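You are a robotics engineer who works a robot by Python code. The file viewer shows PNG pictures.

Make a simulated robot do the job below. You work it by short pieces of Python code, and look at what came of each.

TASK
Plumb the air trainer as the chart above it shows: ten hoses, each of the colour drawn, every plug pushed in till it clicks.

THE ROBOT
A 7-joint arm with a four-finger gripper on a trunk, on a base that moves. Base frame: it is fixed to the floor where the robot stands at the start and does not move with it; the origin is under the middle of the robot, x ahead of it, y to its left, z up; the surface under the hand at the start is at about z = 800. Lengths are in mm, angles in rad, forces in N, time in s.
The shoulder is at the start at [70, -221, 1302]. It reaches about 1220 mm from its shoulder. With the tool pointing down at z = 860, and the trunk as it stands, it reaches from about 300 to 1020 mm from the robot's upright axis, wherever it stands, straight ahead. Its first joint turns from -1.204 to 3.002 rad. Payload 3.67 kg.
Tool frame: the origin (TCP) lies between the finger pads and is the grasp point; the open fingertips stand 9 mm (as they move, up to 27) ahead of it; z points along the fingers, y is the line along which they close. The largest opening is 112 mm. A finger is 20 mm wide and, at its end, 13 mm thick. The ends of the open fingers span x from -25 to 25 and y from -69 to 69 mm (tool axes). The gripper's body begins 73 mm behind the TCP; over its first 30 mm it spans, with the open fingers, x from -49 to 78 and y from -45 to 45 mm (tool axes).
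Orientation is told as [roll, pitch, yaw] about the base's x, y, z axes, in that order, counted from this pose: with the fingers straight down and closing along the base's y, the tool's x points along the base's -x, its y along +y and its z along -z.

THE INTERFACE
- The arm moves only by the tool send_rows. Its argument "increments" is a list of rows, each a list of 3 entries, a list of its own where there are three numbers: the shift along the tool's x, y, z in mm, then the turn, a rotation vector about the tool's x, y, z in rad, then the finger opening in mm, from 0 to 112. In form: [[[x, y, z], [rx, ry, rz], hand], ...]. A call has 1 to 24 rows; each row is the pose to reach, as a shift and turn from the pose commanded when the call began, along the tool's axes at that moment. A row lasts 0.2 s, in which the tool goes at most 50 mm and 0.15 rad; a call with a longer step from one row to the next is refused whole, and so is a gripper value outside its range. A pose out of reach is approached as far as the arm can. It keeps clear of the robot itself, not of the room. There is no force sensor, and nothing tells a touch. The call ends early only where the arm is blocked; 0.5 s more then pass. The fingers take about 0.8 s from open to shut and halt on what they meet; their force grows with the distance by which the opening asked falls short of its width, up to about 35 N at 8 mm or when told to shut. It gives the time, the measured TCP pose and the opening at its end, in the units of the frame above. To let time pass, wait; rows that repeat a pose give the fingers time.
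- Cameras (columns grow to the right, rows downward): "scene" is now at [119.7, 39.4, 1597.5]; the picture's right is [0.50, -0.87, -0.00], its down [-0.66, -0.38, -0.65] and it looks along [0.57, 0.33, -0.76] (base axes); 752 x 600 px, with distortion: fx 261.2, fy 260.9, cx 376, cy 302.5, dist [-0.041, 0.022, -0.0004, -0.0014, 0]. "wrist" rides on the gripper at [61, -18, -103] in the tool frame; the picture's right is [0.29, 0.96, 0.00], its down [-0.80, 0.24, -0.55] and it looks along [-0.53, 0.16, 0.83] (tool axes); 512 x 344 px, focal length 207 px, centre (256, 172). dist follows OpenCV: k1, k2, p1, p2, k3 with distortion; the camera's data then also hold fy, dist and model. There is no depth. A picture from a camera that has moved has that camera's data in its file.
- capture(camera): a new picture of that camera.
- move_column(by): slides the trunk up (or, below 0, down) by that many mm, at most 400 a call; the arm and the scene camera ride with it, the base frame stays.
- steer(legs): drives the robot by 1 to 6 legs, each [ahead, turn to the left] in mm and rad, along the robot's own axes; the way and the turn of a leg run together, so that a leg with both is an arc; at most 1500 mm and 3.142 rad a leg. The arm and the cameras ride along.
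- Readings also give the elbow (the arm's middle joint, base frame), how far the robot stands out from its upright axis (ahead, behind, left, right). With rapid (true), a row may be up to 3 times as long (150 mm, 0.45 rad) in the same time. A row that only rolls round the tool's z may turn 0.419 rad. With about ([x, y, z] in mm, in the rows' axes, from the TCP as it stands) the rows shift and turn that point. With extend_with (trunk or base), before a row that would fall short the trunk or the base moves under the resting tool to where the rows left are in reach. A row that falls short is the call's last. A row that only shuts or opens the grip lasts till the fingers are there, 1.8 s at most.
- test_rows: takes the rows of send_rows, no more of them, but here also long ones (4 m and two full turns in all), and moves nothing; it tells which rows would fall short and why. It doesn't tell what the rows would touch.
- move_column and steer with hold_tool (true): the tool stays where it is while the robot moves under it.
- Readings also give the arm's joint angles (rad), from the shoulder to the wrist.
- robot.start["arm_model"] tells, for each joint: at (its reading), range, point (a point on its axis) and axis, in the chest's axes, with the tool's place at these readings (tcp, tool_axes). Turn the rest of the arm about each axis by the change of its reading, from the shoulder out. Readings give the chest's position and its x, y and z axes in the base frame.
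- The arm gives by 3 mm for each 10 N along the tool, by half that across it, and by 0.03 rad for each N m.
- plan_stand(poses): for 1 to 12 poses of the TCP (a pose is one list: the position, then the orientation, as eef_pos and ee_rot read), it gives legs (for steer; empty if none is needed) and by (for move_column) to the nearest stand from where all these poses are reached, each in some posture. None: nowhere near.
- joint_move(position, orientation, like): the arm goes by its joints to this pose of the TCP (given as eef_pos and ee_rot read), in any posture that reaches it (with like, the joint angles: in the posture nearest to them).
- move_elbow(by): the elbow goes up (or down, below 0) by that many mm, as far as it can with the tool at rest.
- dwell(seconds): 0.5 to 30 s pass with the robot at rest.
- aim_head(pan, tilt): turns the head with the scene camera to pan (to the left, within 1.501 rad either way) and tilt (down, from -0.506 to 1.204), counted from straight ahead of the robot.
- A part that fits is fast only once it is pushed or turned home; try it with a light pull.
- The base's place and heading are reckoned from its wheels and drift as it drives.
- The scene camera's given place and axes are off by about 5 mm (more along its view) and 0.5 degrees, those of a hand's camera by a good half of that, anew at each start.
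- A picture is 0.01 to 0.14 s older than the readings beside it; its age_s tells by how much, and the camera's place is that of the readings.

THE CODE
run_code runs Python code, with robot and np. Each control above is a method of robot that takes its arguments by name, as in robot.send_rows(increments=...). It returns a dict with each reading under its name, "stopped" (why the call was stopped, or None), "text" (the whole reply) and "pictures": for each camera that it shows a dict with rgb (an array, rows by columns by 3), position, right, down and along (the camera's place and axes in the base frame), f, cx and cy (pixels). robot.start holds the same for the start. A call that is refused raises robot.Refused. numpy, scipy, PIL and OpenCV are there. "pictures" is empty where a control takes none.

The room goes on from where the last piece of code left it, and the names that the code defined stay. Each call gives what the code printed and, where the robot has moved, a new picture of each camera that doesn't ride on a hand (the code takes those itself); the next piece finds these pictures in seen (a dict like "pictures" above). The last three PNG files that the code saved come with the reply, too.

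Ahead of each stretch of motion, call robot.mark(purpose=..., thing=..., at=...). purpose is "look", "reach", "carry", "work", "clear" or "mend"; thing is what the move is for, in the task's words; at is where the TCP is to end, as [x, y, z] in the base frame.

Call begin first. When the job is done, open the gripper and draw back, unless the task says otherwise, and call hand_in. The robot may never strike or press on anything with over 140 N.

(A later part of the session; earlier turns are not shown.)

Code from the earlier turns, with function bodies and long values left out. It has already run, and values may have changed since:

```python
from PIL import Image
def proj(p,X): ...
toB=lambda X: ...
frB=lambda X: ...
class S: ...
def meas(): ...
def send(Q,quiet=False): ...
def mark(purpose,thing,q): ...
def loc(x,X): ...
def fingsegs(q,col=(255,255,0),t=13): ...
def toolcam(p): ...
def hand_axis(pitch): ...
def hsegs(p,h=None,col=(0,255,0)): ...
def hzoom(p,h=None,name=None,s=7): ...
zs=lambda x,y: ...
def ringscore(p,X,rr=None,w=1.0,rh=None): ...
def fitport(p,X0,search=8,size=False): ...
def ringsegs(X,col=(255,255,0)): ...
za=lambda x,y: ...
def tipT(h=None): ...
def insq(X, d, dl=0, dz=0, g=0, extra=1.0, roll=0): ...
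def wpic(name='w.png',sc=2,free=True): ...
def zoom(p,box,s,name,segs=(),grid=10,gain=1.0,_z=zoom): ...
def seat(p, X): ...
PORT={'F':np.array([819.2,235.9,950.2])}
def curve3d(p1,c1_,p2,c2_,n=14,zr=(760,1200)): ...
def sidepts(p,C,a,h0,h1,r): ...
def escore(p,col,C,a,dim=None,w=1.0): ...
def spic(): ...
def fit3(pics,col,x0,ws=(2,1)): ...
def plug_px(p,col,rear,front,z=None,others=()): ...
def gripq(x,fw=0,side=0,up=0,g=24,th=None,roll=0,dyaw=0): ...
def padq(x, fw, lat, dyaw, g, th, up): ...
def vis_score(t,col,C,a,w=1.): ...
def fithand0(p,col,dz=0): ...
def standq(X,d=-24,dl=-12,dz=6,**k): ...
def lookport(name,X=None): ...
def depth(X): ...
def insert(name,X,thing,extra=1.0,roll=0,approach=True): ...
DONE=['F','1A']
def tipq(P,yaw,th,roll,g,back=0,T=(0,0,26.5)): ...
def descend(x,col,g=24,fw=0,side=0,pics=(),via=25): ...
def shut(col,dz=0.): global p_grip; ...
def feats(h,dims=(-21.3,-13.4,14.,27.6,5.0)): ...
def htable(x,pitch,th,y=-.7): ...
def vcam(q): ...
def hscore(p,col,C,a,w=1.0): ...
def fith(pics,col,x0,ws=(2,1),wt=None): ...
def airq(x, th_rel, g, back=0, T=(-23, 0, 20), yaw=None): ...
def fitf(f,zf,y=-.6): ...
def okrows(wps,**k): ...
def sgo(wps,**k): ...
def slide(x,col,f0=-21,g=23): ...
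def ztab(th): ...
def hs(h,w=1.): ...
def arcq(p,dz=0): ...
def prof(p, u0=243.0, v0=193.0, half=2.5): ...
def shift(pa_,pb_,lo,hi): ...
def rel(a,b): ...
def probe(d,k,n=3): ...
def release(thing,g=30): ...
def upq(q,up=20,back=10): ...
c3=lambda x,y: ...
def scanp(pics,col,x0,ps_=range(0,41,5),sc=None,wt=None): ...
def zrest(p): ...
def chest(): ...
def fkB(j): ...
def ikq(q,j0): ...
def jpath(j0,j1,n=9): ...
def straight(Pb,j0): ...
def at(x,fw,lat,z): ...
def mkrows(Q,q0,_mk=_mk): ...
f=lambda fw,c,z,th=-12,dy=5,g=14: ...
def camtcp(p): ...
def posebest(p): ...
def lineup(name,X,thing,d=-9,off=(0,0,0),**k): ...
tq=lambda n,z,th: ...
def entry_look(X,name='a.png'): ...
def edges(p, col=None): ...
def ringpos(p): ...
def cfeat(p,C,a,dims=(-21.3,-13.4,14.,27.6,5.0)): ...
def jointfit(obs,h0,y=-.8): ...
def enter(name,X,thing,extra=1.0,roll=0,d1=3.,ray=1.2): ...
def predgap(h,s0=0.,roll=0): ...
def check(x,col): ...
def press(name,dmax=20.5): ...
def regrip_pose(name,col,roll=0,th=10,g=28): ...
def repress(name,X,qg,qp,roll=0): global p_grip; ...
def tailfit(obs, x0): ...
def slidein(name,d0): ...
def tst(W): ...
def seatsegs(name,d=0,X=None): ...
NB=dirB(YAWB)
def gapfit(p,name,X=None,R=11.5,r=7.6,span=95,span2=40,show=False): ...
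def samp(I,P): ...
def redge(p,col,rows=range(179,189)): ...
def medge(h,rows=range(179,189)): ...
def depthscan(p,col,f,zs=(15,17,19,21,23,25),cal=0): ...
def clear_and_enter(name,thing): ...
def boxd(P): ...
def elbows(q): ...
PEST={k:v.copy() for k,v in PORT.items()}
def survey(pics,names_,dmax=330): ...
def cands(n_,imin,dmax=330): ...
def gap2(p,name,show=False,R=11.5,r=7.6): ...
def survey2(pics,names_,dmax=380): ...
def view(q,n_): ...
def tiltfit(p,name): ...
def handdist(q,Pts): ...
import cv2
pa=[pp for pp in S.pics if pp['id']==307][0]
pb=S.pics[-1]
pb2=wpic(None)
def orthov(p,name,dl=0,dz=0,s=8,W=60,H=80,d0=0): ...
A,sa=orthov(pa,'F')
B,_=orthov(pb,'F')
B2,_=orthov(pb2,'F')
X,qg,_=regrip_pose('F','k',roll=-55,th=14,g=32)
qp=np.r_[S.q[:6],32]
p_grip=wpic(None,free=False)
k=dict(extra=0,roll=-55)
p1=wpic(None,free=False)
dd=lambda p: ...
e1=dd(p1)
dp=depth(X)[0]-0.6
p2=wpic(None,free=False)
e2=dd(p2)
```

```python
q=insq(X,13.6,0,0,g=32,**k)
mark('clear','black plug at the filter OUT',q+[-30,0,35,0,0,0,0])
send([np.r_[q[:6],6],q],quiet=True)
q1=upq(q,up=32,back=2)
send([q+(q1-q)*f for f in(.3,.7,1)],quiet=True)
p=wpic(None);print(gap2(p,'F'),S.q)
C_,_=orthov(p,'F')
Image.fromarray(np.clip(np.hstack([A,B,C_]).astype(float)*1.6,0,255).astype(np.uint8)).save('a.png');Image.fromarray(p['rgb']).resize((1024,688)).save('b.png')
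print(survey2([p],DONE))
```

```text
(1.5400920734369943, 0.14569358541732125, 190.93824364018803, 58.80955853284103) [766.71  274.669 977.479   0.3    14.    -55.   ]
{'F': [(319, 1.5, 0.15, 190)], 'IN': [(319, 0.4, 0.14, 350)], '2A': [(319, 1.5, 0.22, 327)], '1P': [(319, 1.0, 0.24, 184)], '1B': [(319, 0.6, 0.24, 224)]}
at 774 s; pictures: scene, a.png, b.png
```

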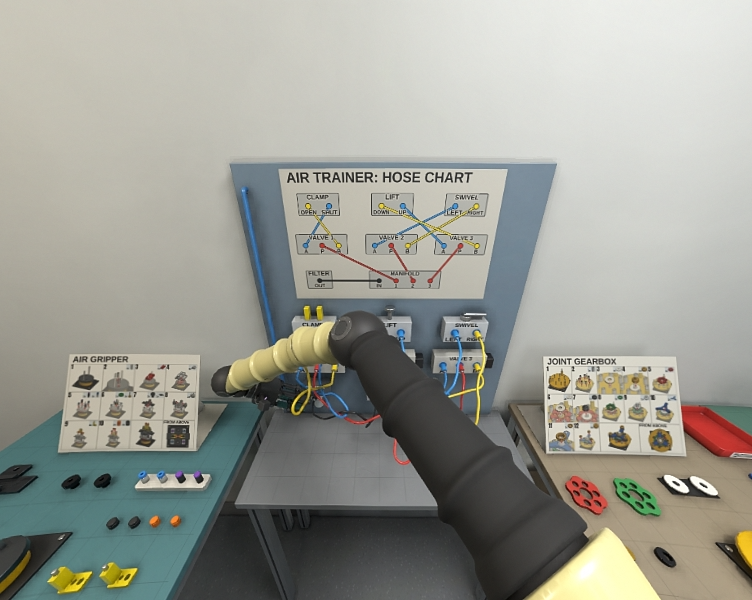

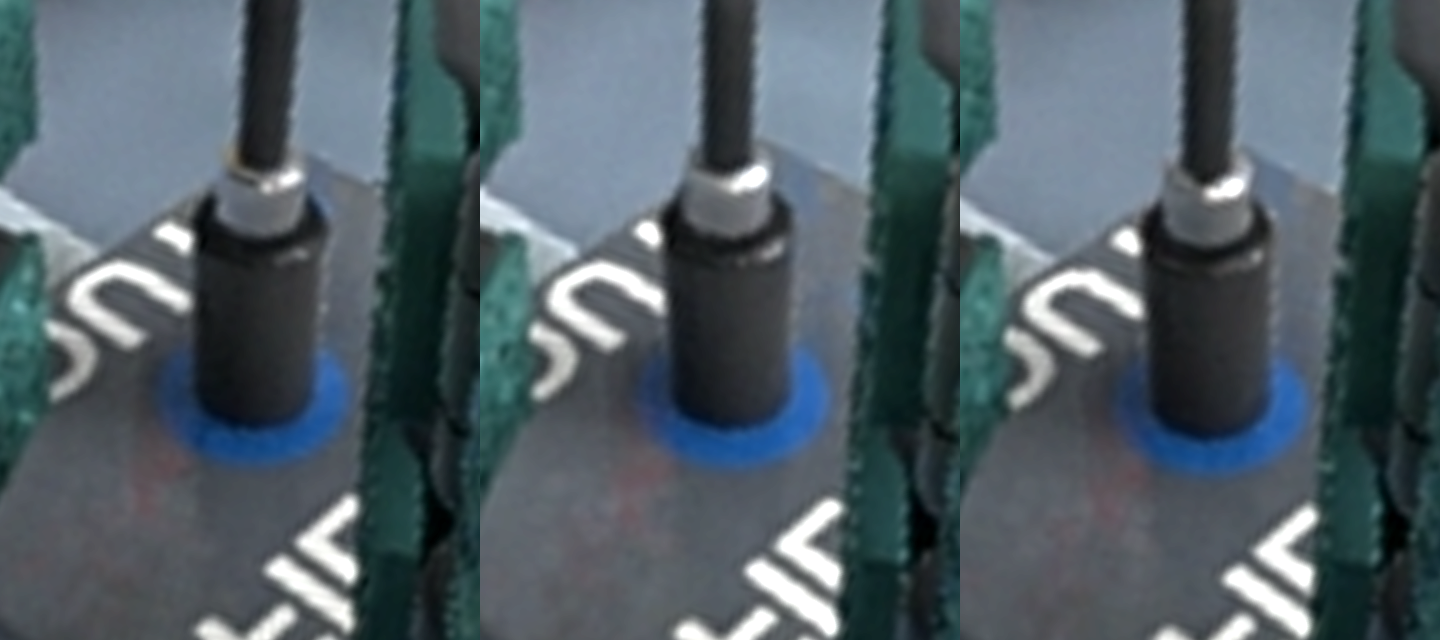

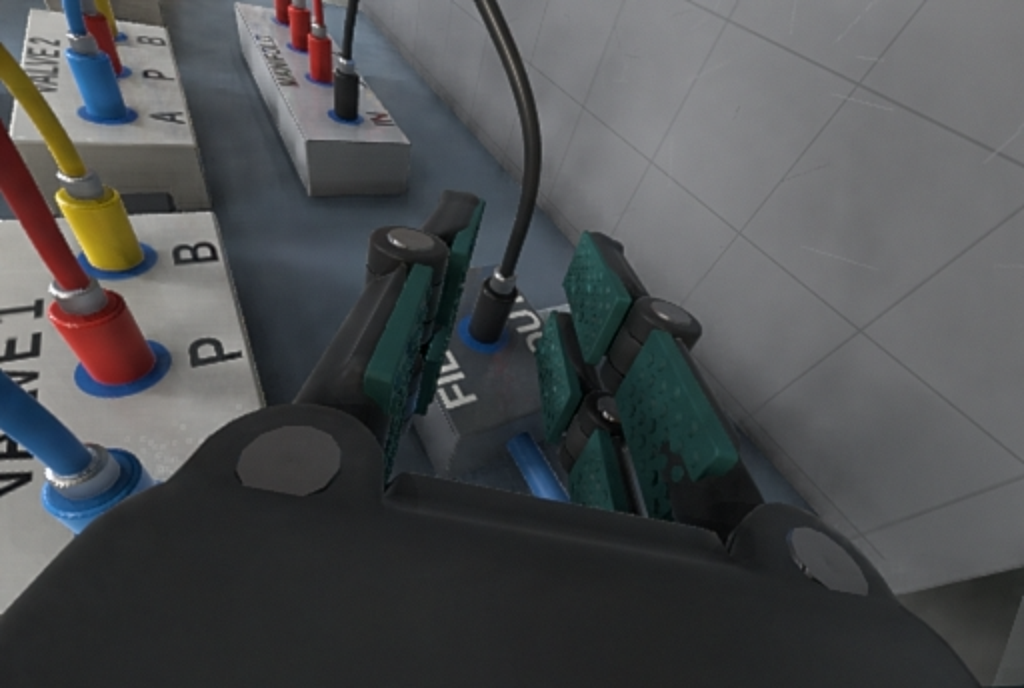

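```python
W=[np.array(w,float) for w in [(763,335,1015,0,14,-52,32),(766,365,1090,0,13,-30,32),(765,378,1190,0,12,0,32),(752,345,1255,0,12,0,40),(748,270,1265,0,12,0,45)]]
print({n_:np.round(PEST[n_]) for n_ in PEST})
mark('clear','black plug at the filter OUT',W[-1])
sgo(W,v=36)
p=wpic('b.png');print(survey2([p],DONE))
```

```text
{'F': array([819., 236., 950.]), '1A': array([ 819.,  270., 1075.]), '1P': array([ 819.,  214., 1075.]), '1B': array([ 820.,  159., 1075.]), '2A': array([ 822.,   40., 1075.]), '2P': array([ 822.,  -15., 1075.]), '2B': array([ 823.,  -70., 1075.]), '3A': array([ 824., -190., 1075.]), '3P': array([ 825., -245., 1075.]), '3B': array([ 826., -300., 1075.]), 'C_OPEN': array([ 819.,  248., 1200.]), 'C_SHUT': array([ 820.,  182., 1200.]), 'L_DOWN': array([ 822.,   18., 1200.]), 'L_UP': array([ 823.,  -48., 1200.]), 'S_LEFT': array([ 825., -212., 1200.]), 'S_RIGHT': array([ 825., -278., 1200.]), 'IN': array([822.,  25., 950.]), 'M1': array([822., -35., 950.]), 'M2': array([823., -94., 950.]), 'M3': array([ 824., -154.,  950.])}
t 777.5 meas [ 746.8  270.6 1263.9   -0.    12.    -0.1] err [-1.2  0.6 -1.1 -0.  -0.  -0.1] gap 45.2 J [ 2.01  0.31  1.33  1.55  1.78  1.46 -1.69] elb [ 604. -198. 1508.] 
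{'1A': [(320, 0.4, 0.18, 317)], 'C_SHUT': [(320, 0.6, 0.12, 227)], '1B': [(320, 1.6, 0.1, 330)], 'C_OPEN': [(320, 0.9, 0.08, 215)]}
at 778 s; pictures: scene, b.png
```

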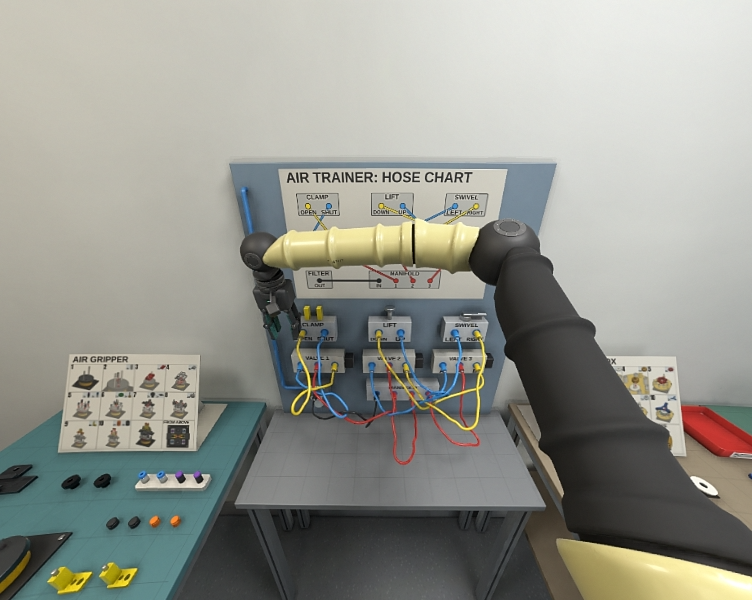

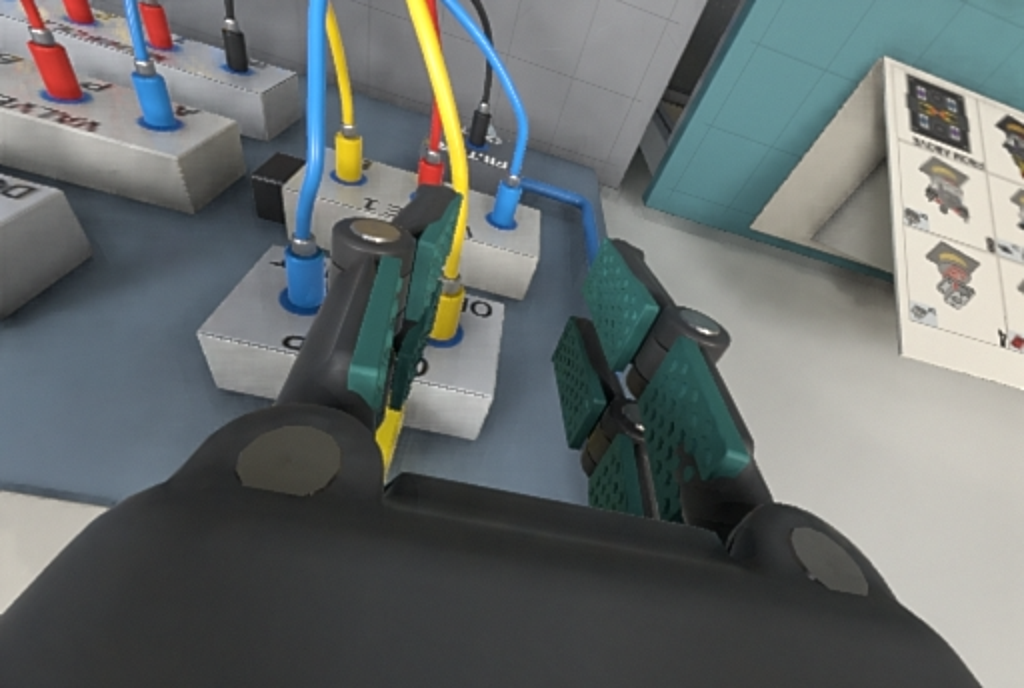

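```python
o=survey2(S.pics[150:],['M1','M2','M3','3P','3B','S_LEFT','S_RIGHT','2A','2B','2P','3A'],dmax=420)
for k_,v in o.items(): print(k_,v[-14:])
```

```text
M1 [(194, 0.7, 0.17, 212), (195, 0.7, 0.17, 213), (225, 1.7, 0.09, 339), (226, 1.5, 0.08, 319), (227, 1.5, 0.08, 318), (230, 1.5, 0.08, 314), (231, 1.6, 0.07, 314), (247, 1.7, 0.09, 365), (248, 1.4, 0.09, 345), (249, 1.4, 0.09, 343), (250, 1.4, 0.09, 339), (251, 1.3, 0.08, 339), (252, 1.3, 0.09, 339), (290, 2.2, 0.08, 387)]
M3 [(193, 1.8, 0.1, 170), (194, 0.4, 0.1, 164), (195, 0.8, 0.11, 164), (214, 1.5, 0.13, 294), (215, 1.3, 0.12, 279), (216, 1.3, 0.12, 278), (217, 1.2, 0.11, 275), (218, 1.3, 0.11, 275), (248, 1.4, 0.12, 281), (249, 1.4, 0.12, 280), (250, 1.3, 0.11, 275), (251, 1.4, 0.11, 275), (252, 1.3, 0.11, 274), (253, 1.7, 0.09, 331)]
M2 [(229, 1.5, 0.08, 287), (230, 1.4, 0.08, 286), (231, 1.4, 0.09, 286), (248, 2.0, 0.08, 309), (249, 1.9, 0.09, 307), (250, 3.0, 0.1, 303), (252, 2.4, 0.09, 302), (256, 1.6, 0.07, 342), (257, 1.7, 0.08, 348), (258, 1.6, 0.08, 345), (291, 2.1, 0.1, 385), (292, 2.1, 0.08, 383), (293, 2.0, 0.08, 382), (294, 1.9, 0.09, 379)]
2P [(283, 1.5, 0.1, 333), (284, 1.5, 0.1, 334), (291, 1.3, 0.13, 261), (292, 1.2, 0.13, 259), (293, 1.2, 0.13, 256), (294, 1.3, 0.14, 254), (295, 1.2, 0.12, 341), (296, 1.1, 0.14, 319), (297, 1.2, 0.15, 325), (298, 1.1, 0.13, 324), (299, 1.1, 0.13, 322), (300, 1.2, 0.12, 321), (301, 1.3, 0.12, 320), (320, 1.4, 0.13, 415)]
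3A [(269, 0.5, 0.18, 279), (270, 0.9, 0.17, 279), (271, 0.9, 0.18, 278), (276, 0.3, 0.24, 374), (278, 2.9, 0.1, 265), (279, 1.8, 0.09, 265), (280, 2.2, 0.09, 265), (281, 1.2, 0.1, 263), (289, 0.1, 0.25, 371), (290, 0.6, 0.23, 334), (291, 1.0, 0.23, 324), (292, 1.1, 0.22, 322), (293, 1.1, 0.21, 320), (294, 1.0, 0.22, 318)]
2B [(291, 1.4, 0.14, 271), (292, 1.3, 0.15, 268), (293, 1.3, 0.15, 266), (294, 1.3, 0.15, 263), (295, 1.5, 0.11, 373), (296, 1.5, 0.11, 353), (297, 1.3, 0.12, 359), (298, 1.3, 0.09, 358), (299, 1.3, 0.11, 356), (300, 1.4, 0.09, 355), (301, 1.2, 0.1, 354), (304, 1.5, 0.11, 417), (305, 1.5, 0.12, 417), (306, 1.6, 0.12, 416)]
2A [(298, 1.0, 0.18, 297), (299, 0.8, 0.18, 295), (300, 0.8, 0.16, 294), (301, 1.2, 0.17, 292), (303, 1.2, 0.17, 341), (304, 1.4, 0.19, 317), (305, 1.5, 0.19, 318), (306, 1.5, 0.19, 317), (310, 1.6, 0.23, 302), (316, 1.3, 0.23, 303), (317, 1.5, 0.23, 304), (318, 1.2, 0.23, 303), (319, 1.5, 0.22, 327), (320, 0.8, 0.21, 382)]
S_RIGHT [(266, 3.7, 0.18, 197), (267, 3.0, 0.12, 171), (268, 3.3, 0.12, 169), (269, 0.6, 0.13, 162), (270, 0.6, 0.13, 162), (271, 1.0, 0.14, 162), (278, 1.2, 0.23, 177), (279, 1.2, 0.23, 175), (280, 1.2, 0.23, 175), (281, 1.2, 0.23, 173), (282, 1.1, 0.24, 167), (283, 1.2, 0.24, 167), (284, 1.3, 0.23, 166), (289, 1.4, 0.23, 346)]
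3P [(248, 3.3, 0.15, 169), (249, 2.6, 0.12, 167), (250, 0.3, 0.13, 159), (251, 0.3, 0.12, 159), (252, 0.4, 0.13, 159), (278, 1.0, 0.11, 263), (279, 1.1, 0.12, 263), (280, 1.1, 0.12, 263), (281, 1.0, 0.12, 261), (282, 0.9, 0.11, 258), (283, 1.0, 0.11, 258), (284, 0.9, 0.12, 256), (289, 2.0, 0.11, 389), (290, 0.9, 0.17, 367)]
3B [(257, 3.2, 0.1, 175), (258, 2.4, 0.12, 169), (259, 2.4, 0.13, 167), (260, 0.9, 0.12, 161), (261, 0.7, 0.12, 161), (262, 1.0, 0.12, 162), (278, 1.3, 0.15, 273), (279, 1.3, 0.14, 272), (280, 1.3, 0.15, 272), (281, 1.2, 0.14, 270), (282, 1.3, 0.14, 267), (283, 1.1, 0.13, 267), (284, 1.3, 0.14, 265), (289, 2.5, 0.12, 414)]
S_LEFT [(236, 2.5, 0.28, 237), (266, 0.0, 0.07, 215), (277, 3.5, 0.19, 195), (282, 0.0, 0.13, 160), (283, 0.0, 0.13, 160), (284, 0.2, 0.14, 160)]
at 778 s; pictures: none, as the robot has not moved
```

```python
W=[np.array(w,float) for w in [(742,150,1280,0,12,0,60),(742,-120,1280,0,12,0,100),(748,-240,1262,0,12,0,112)]]
mark('look','plugs at the swivel and valve 3',W[-1])
sgo(W,v=44)
p=wpic('b.png');print(survey2([p],DONE,dmax=450))
Image.fromarray(np.hstack([gap2(p,n_,show=True) for n_ in('S_LEFT','S_RIGHT','3A','3P','3B')])).save('a.png')
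```

```text
t 781.5 meas [ 750.5 -236.3 1261.6   -0.1   11.9   -0.2] err [ 2.5  3.7 -0.4 -0.1 -0.1 -0.2] gap 111.4 J [ 2.18  1.23  1.22  1.99  1.67  1.59 -2.15] elb [ 416. -613. 1410.] 
{'2A': [(321, 1.0, 0.18, 432)], '3A': [(321, 0.7, 0.1, 323)], '3P': [(321, 1.5, 0.09, 316)], 'S_RIGHT': [(321, 1.2, 0.19, 218)], 'S_LEFT': [(321, 0.7, 0.21, 221)]}
at 782 s; pictures: scene, b.png, a.png
```

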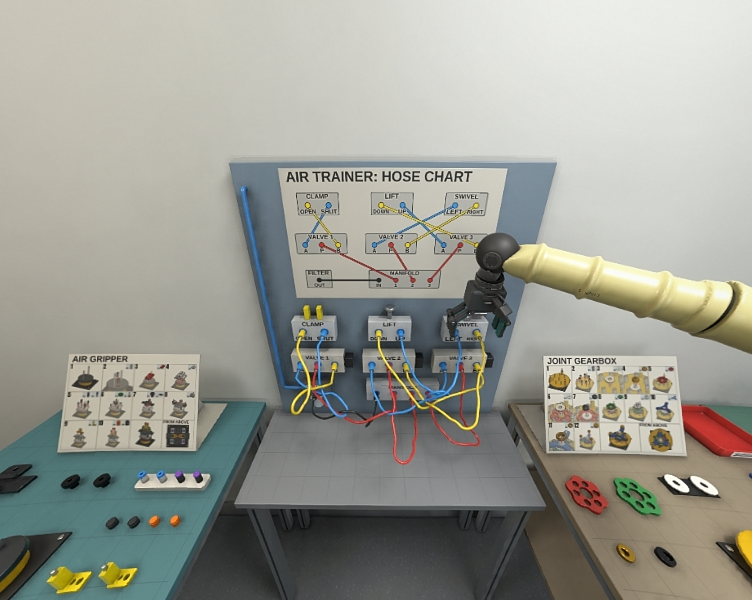

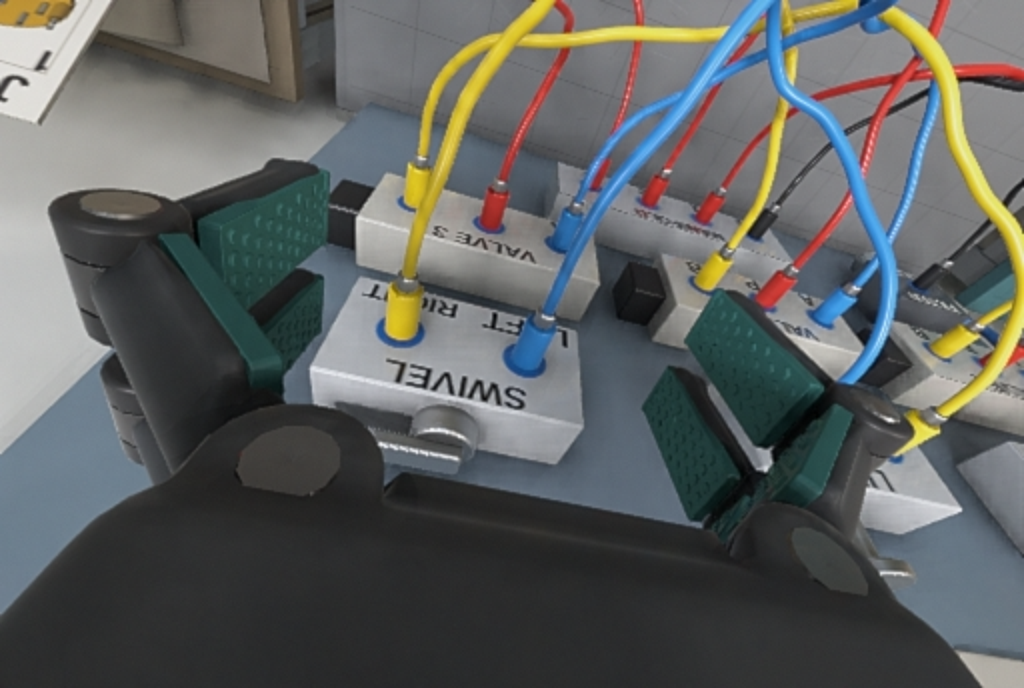

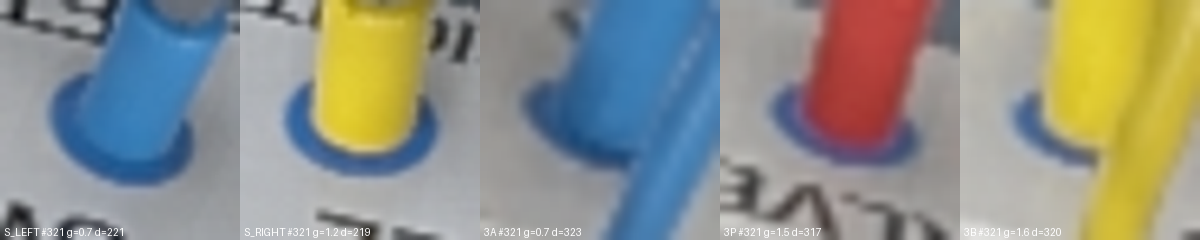

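```python
W=[np.array(w,float) for w in [(700,-270,1300,0,12,0,112),(540,-400,1320,0,8,0,112)]]
mark('clear','air trainer',W[-1])
sgo(W,v=44)
ps=robot.capture(camera='scene')['pictures']['scene']
im=Image.fromarray(ps['rgb'])
im.crop((270,290,510,480)).resize((1440,1140),Image.LANCZOS).save('a.png')
im.crop((270,160,520,305)).resize((1250,725),Image.LANCZOS).save('b.png')
```

```text
t 784.8 meas [ 543.1 -397.7 1319.8    0.1    8.2    0. ] err [ 3.1  2.3 -0.2  0.1  0.2  0. ] gap 111.4 J [ 2.2   1.69  1.58  2.26  1.82  2.   -2.27] elb [ 239. -703. 1289.]
at 785 s; pictures: scene, a.png, b.png
```

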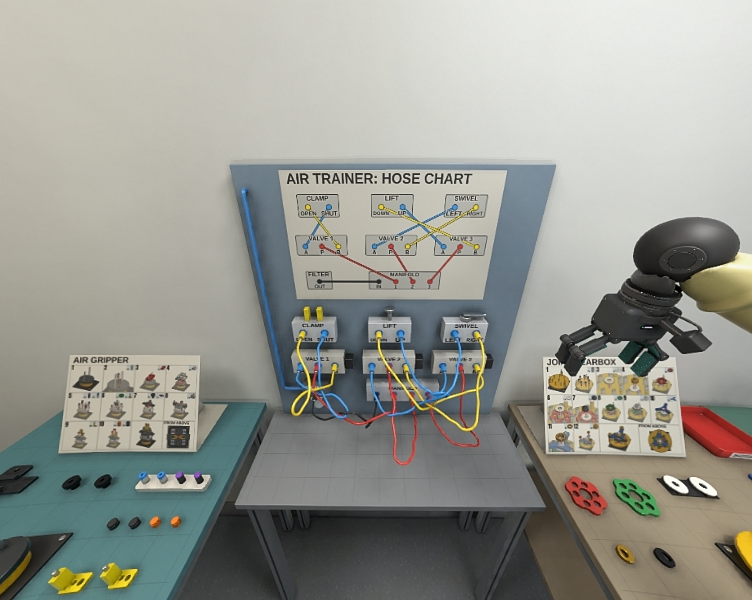

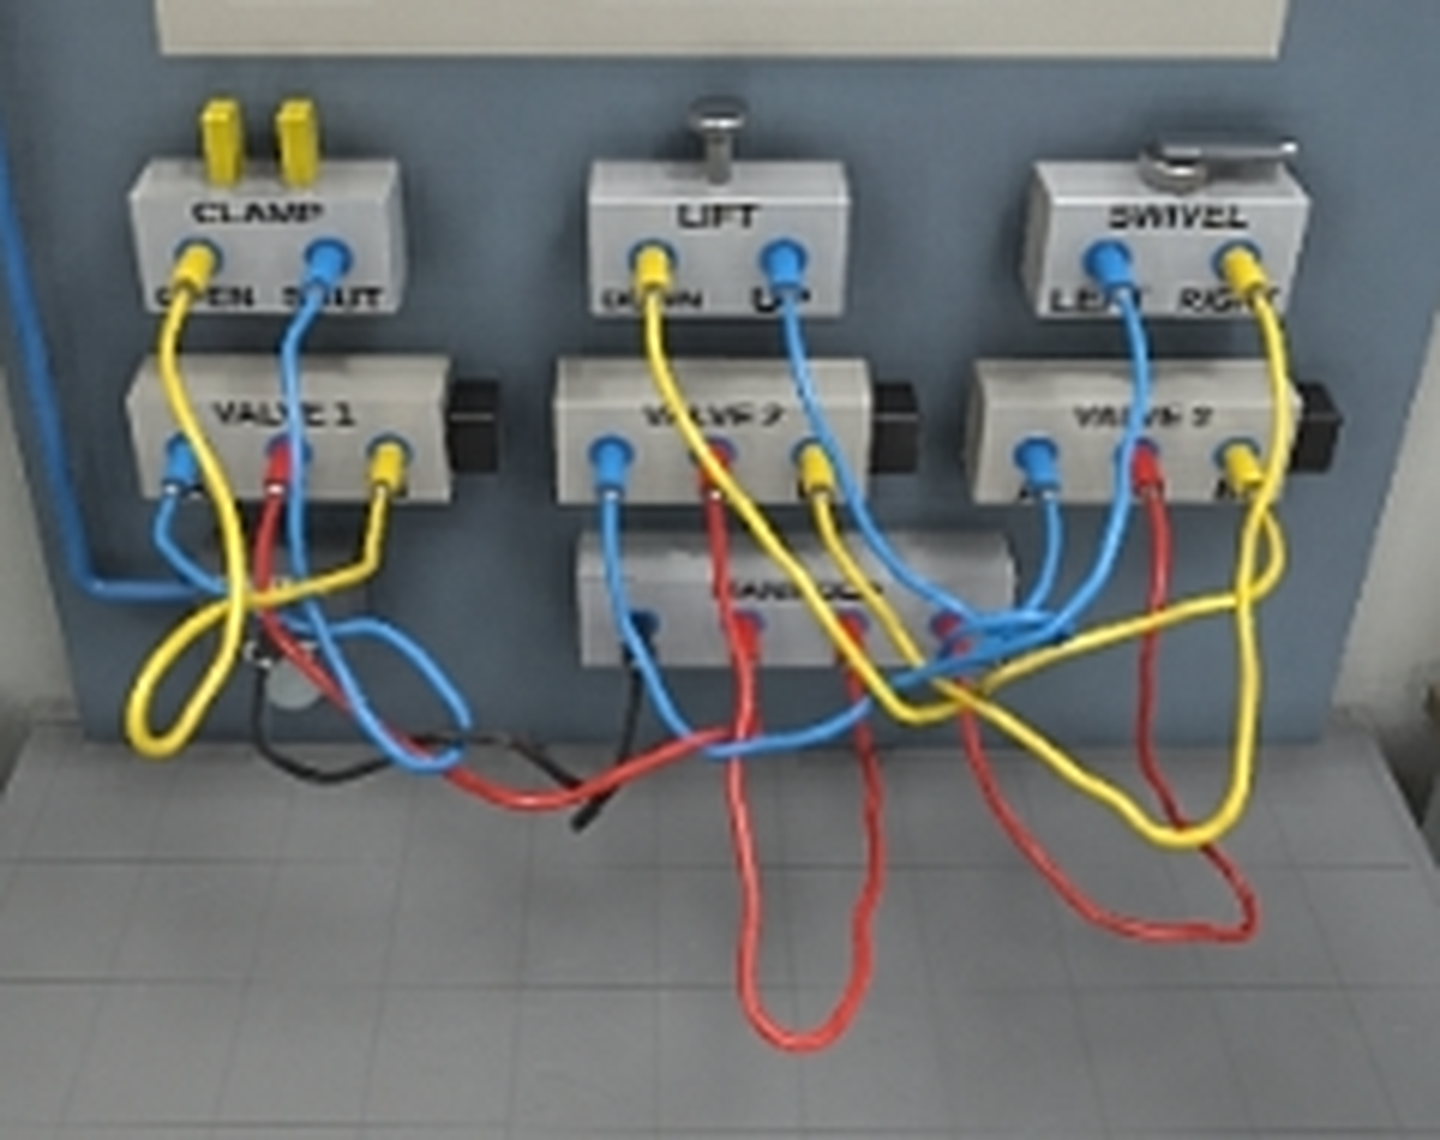

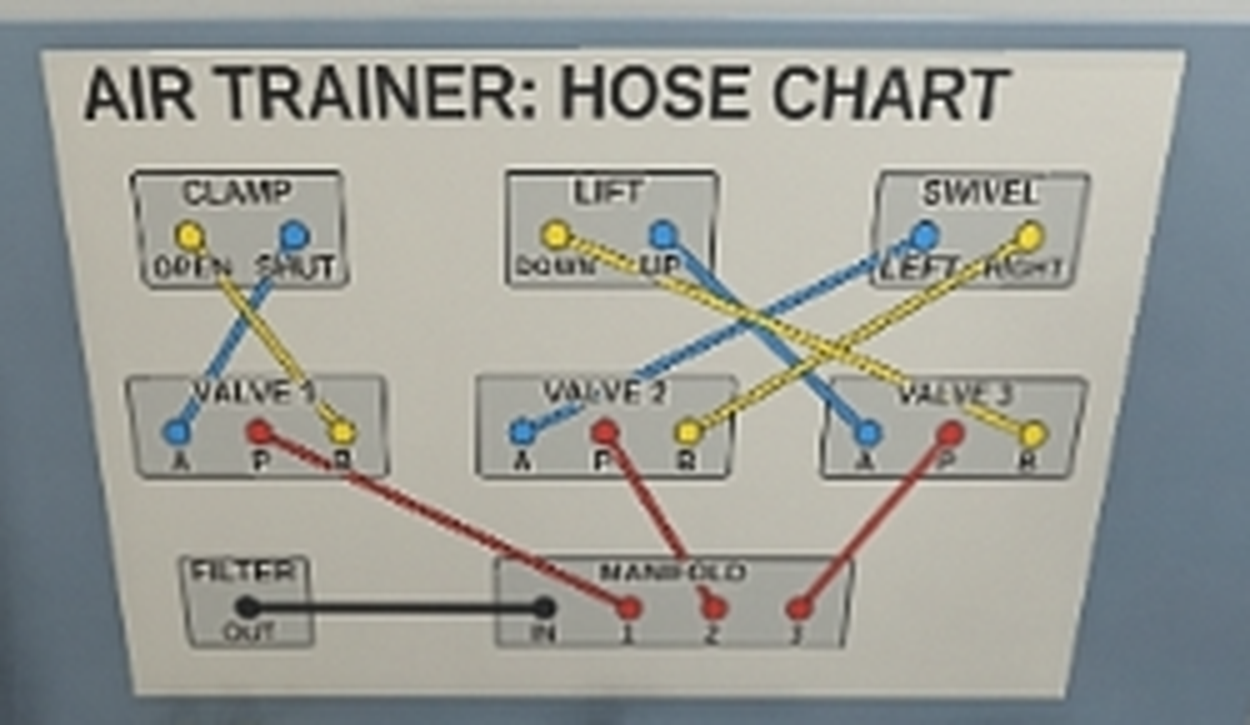

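Request:
hand_in()

```text
Handed in.
```

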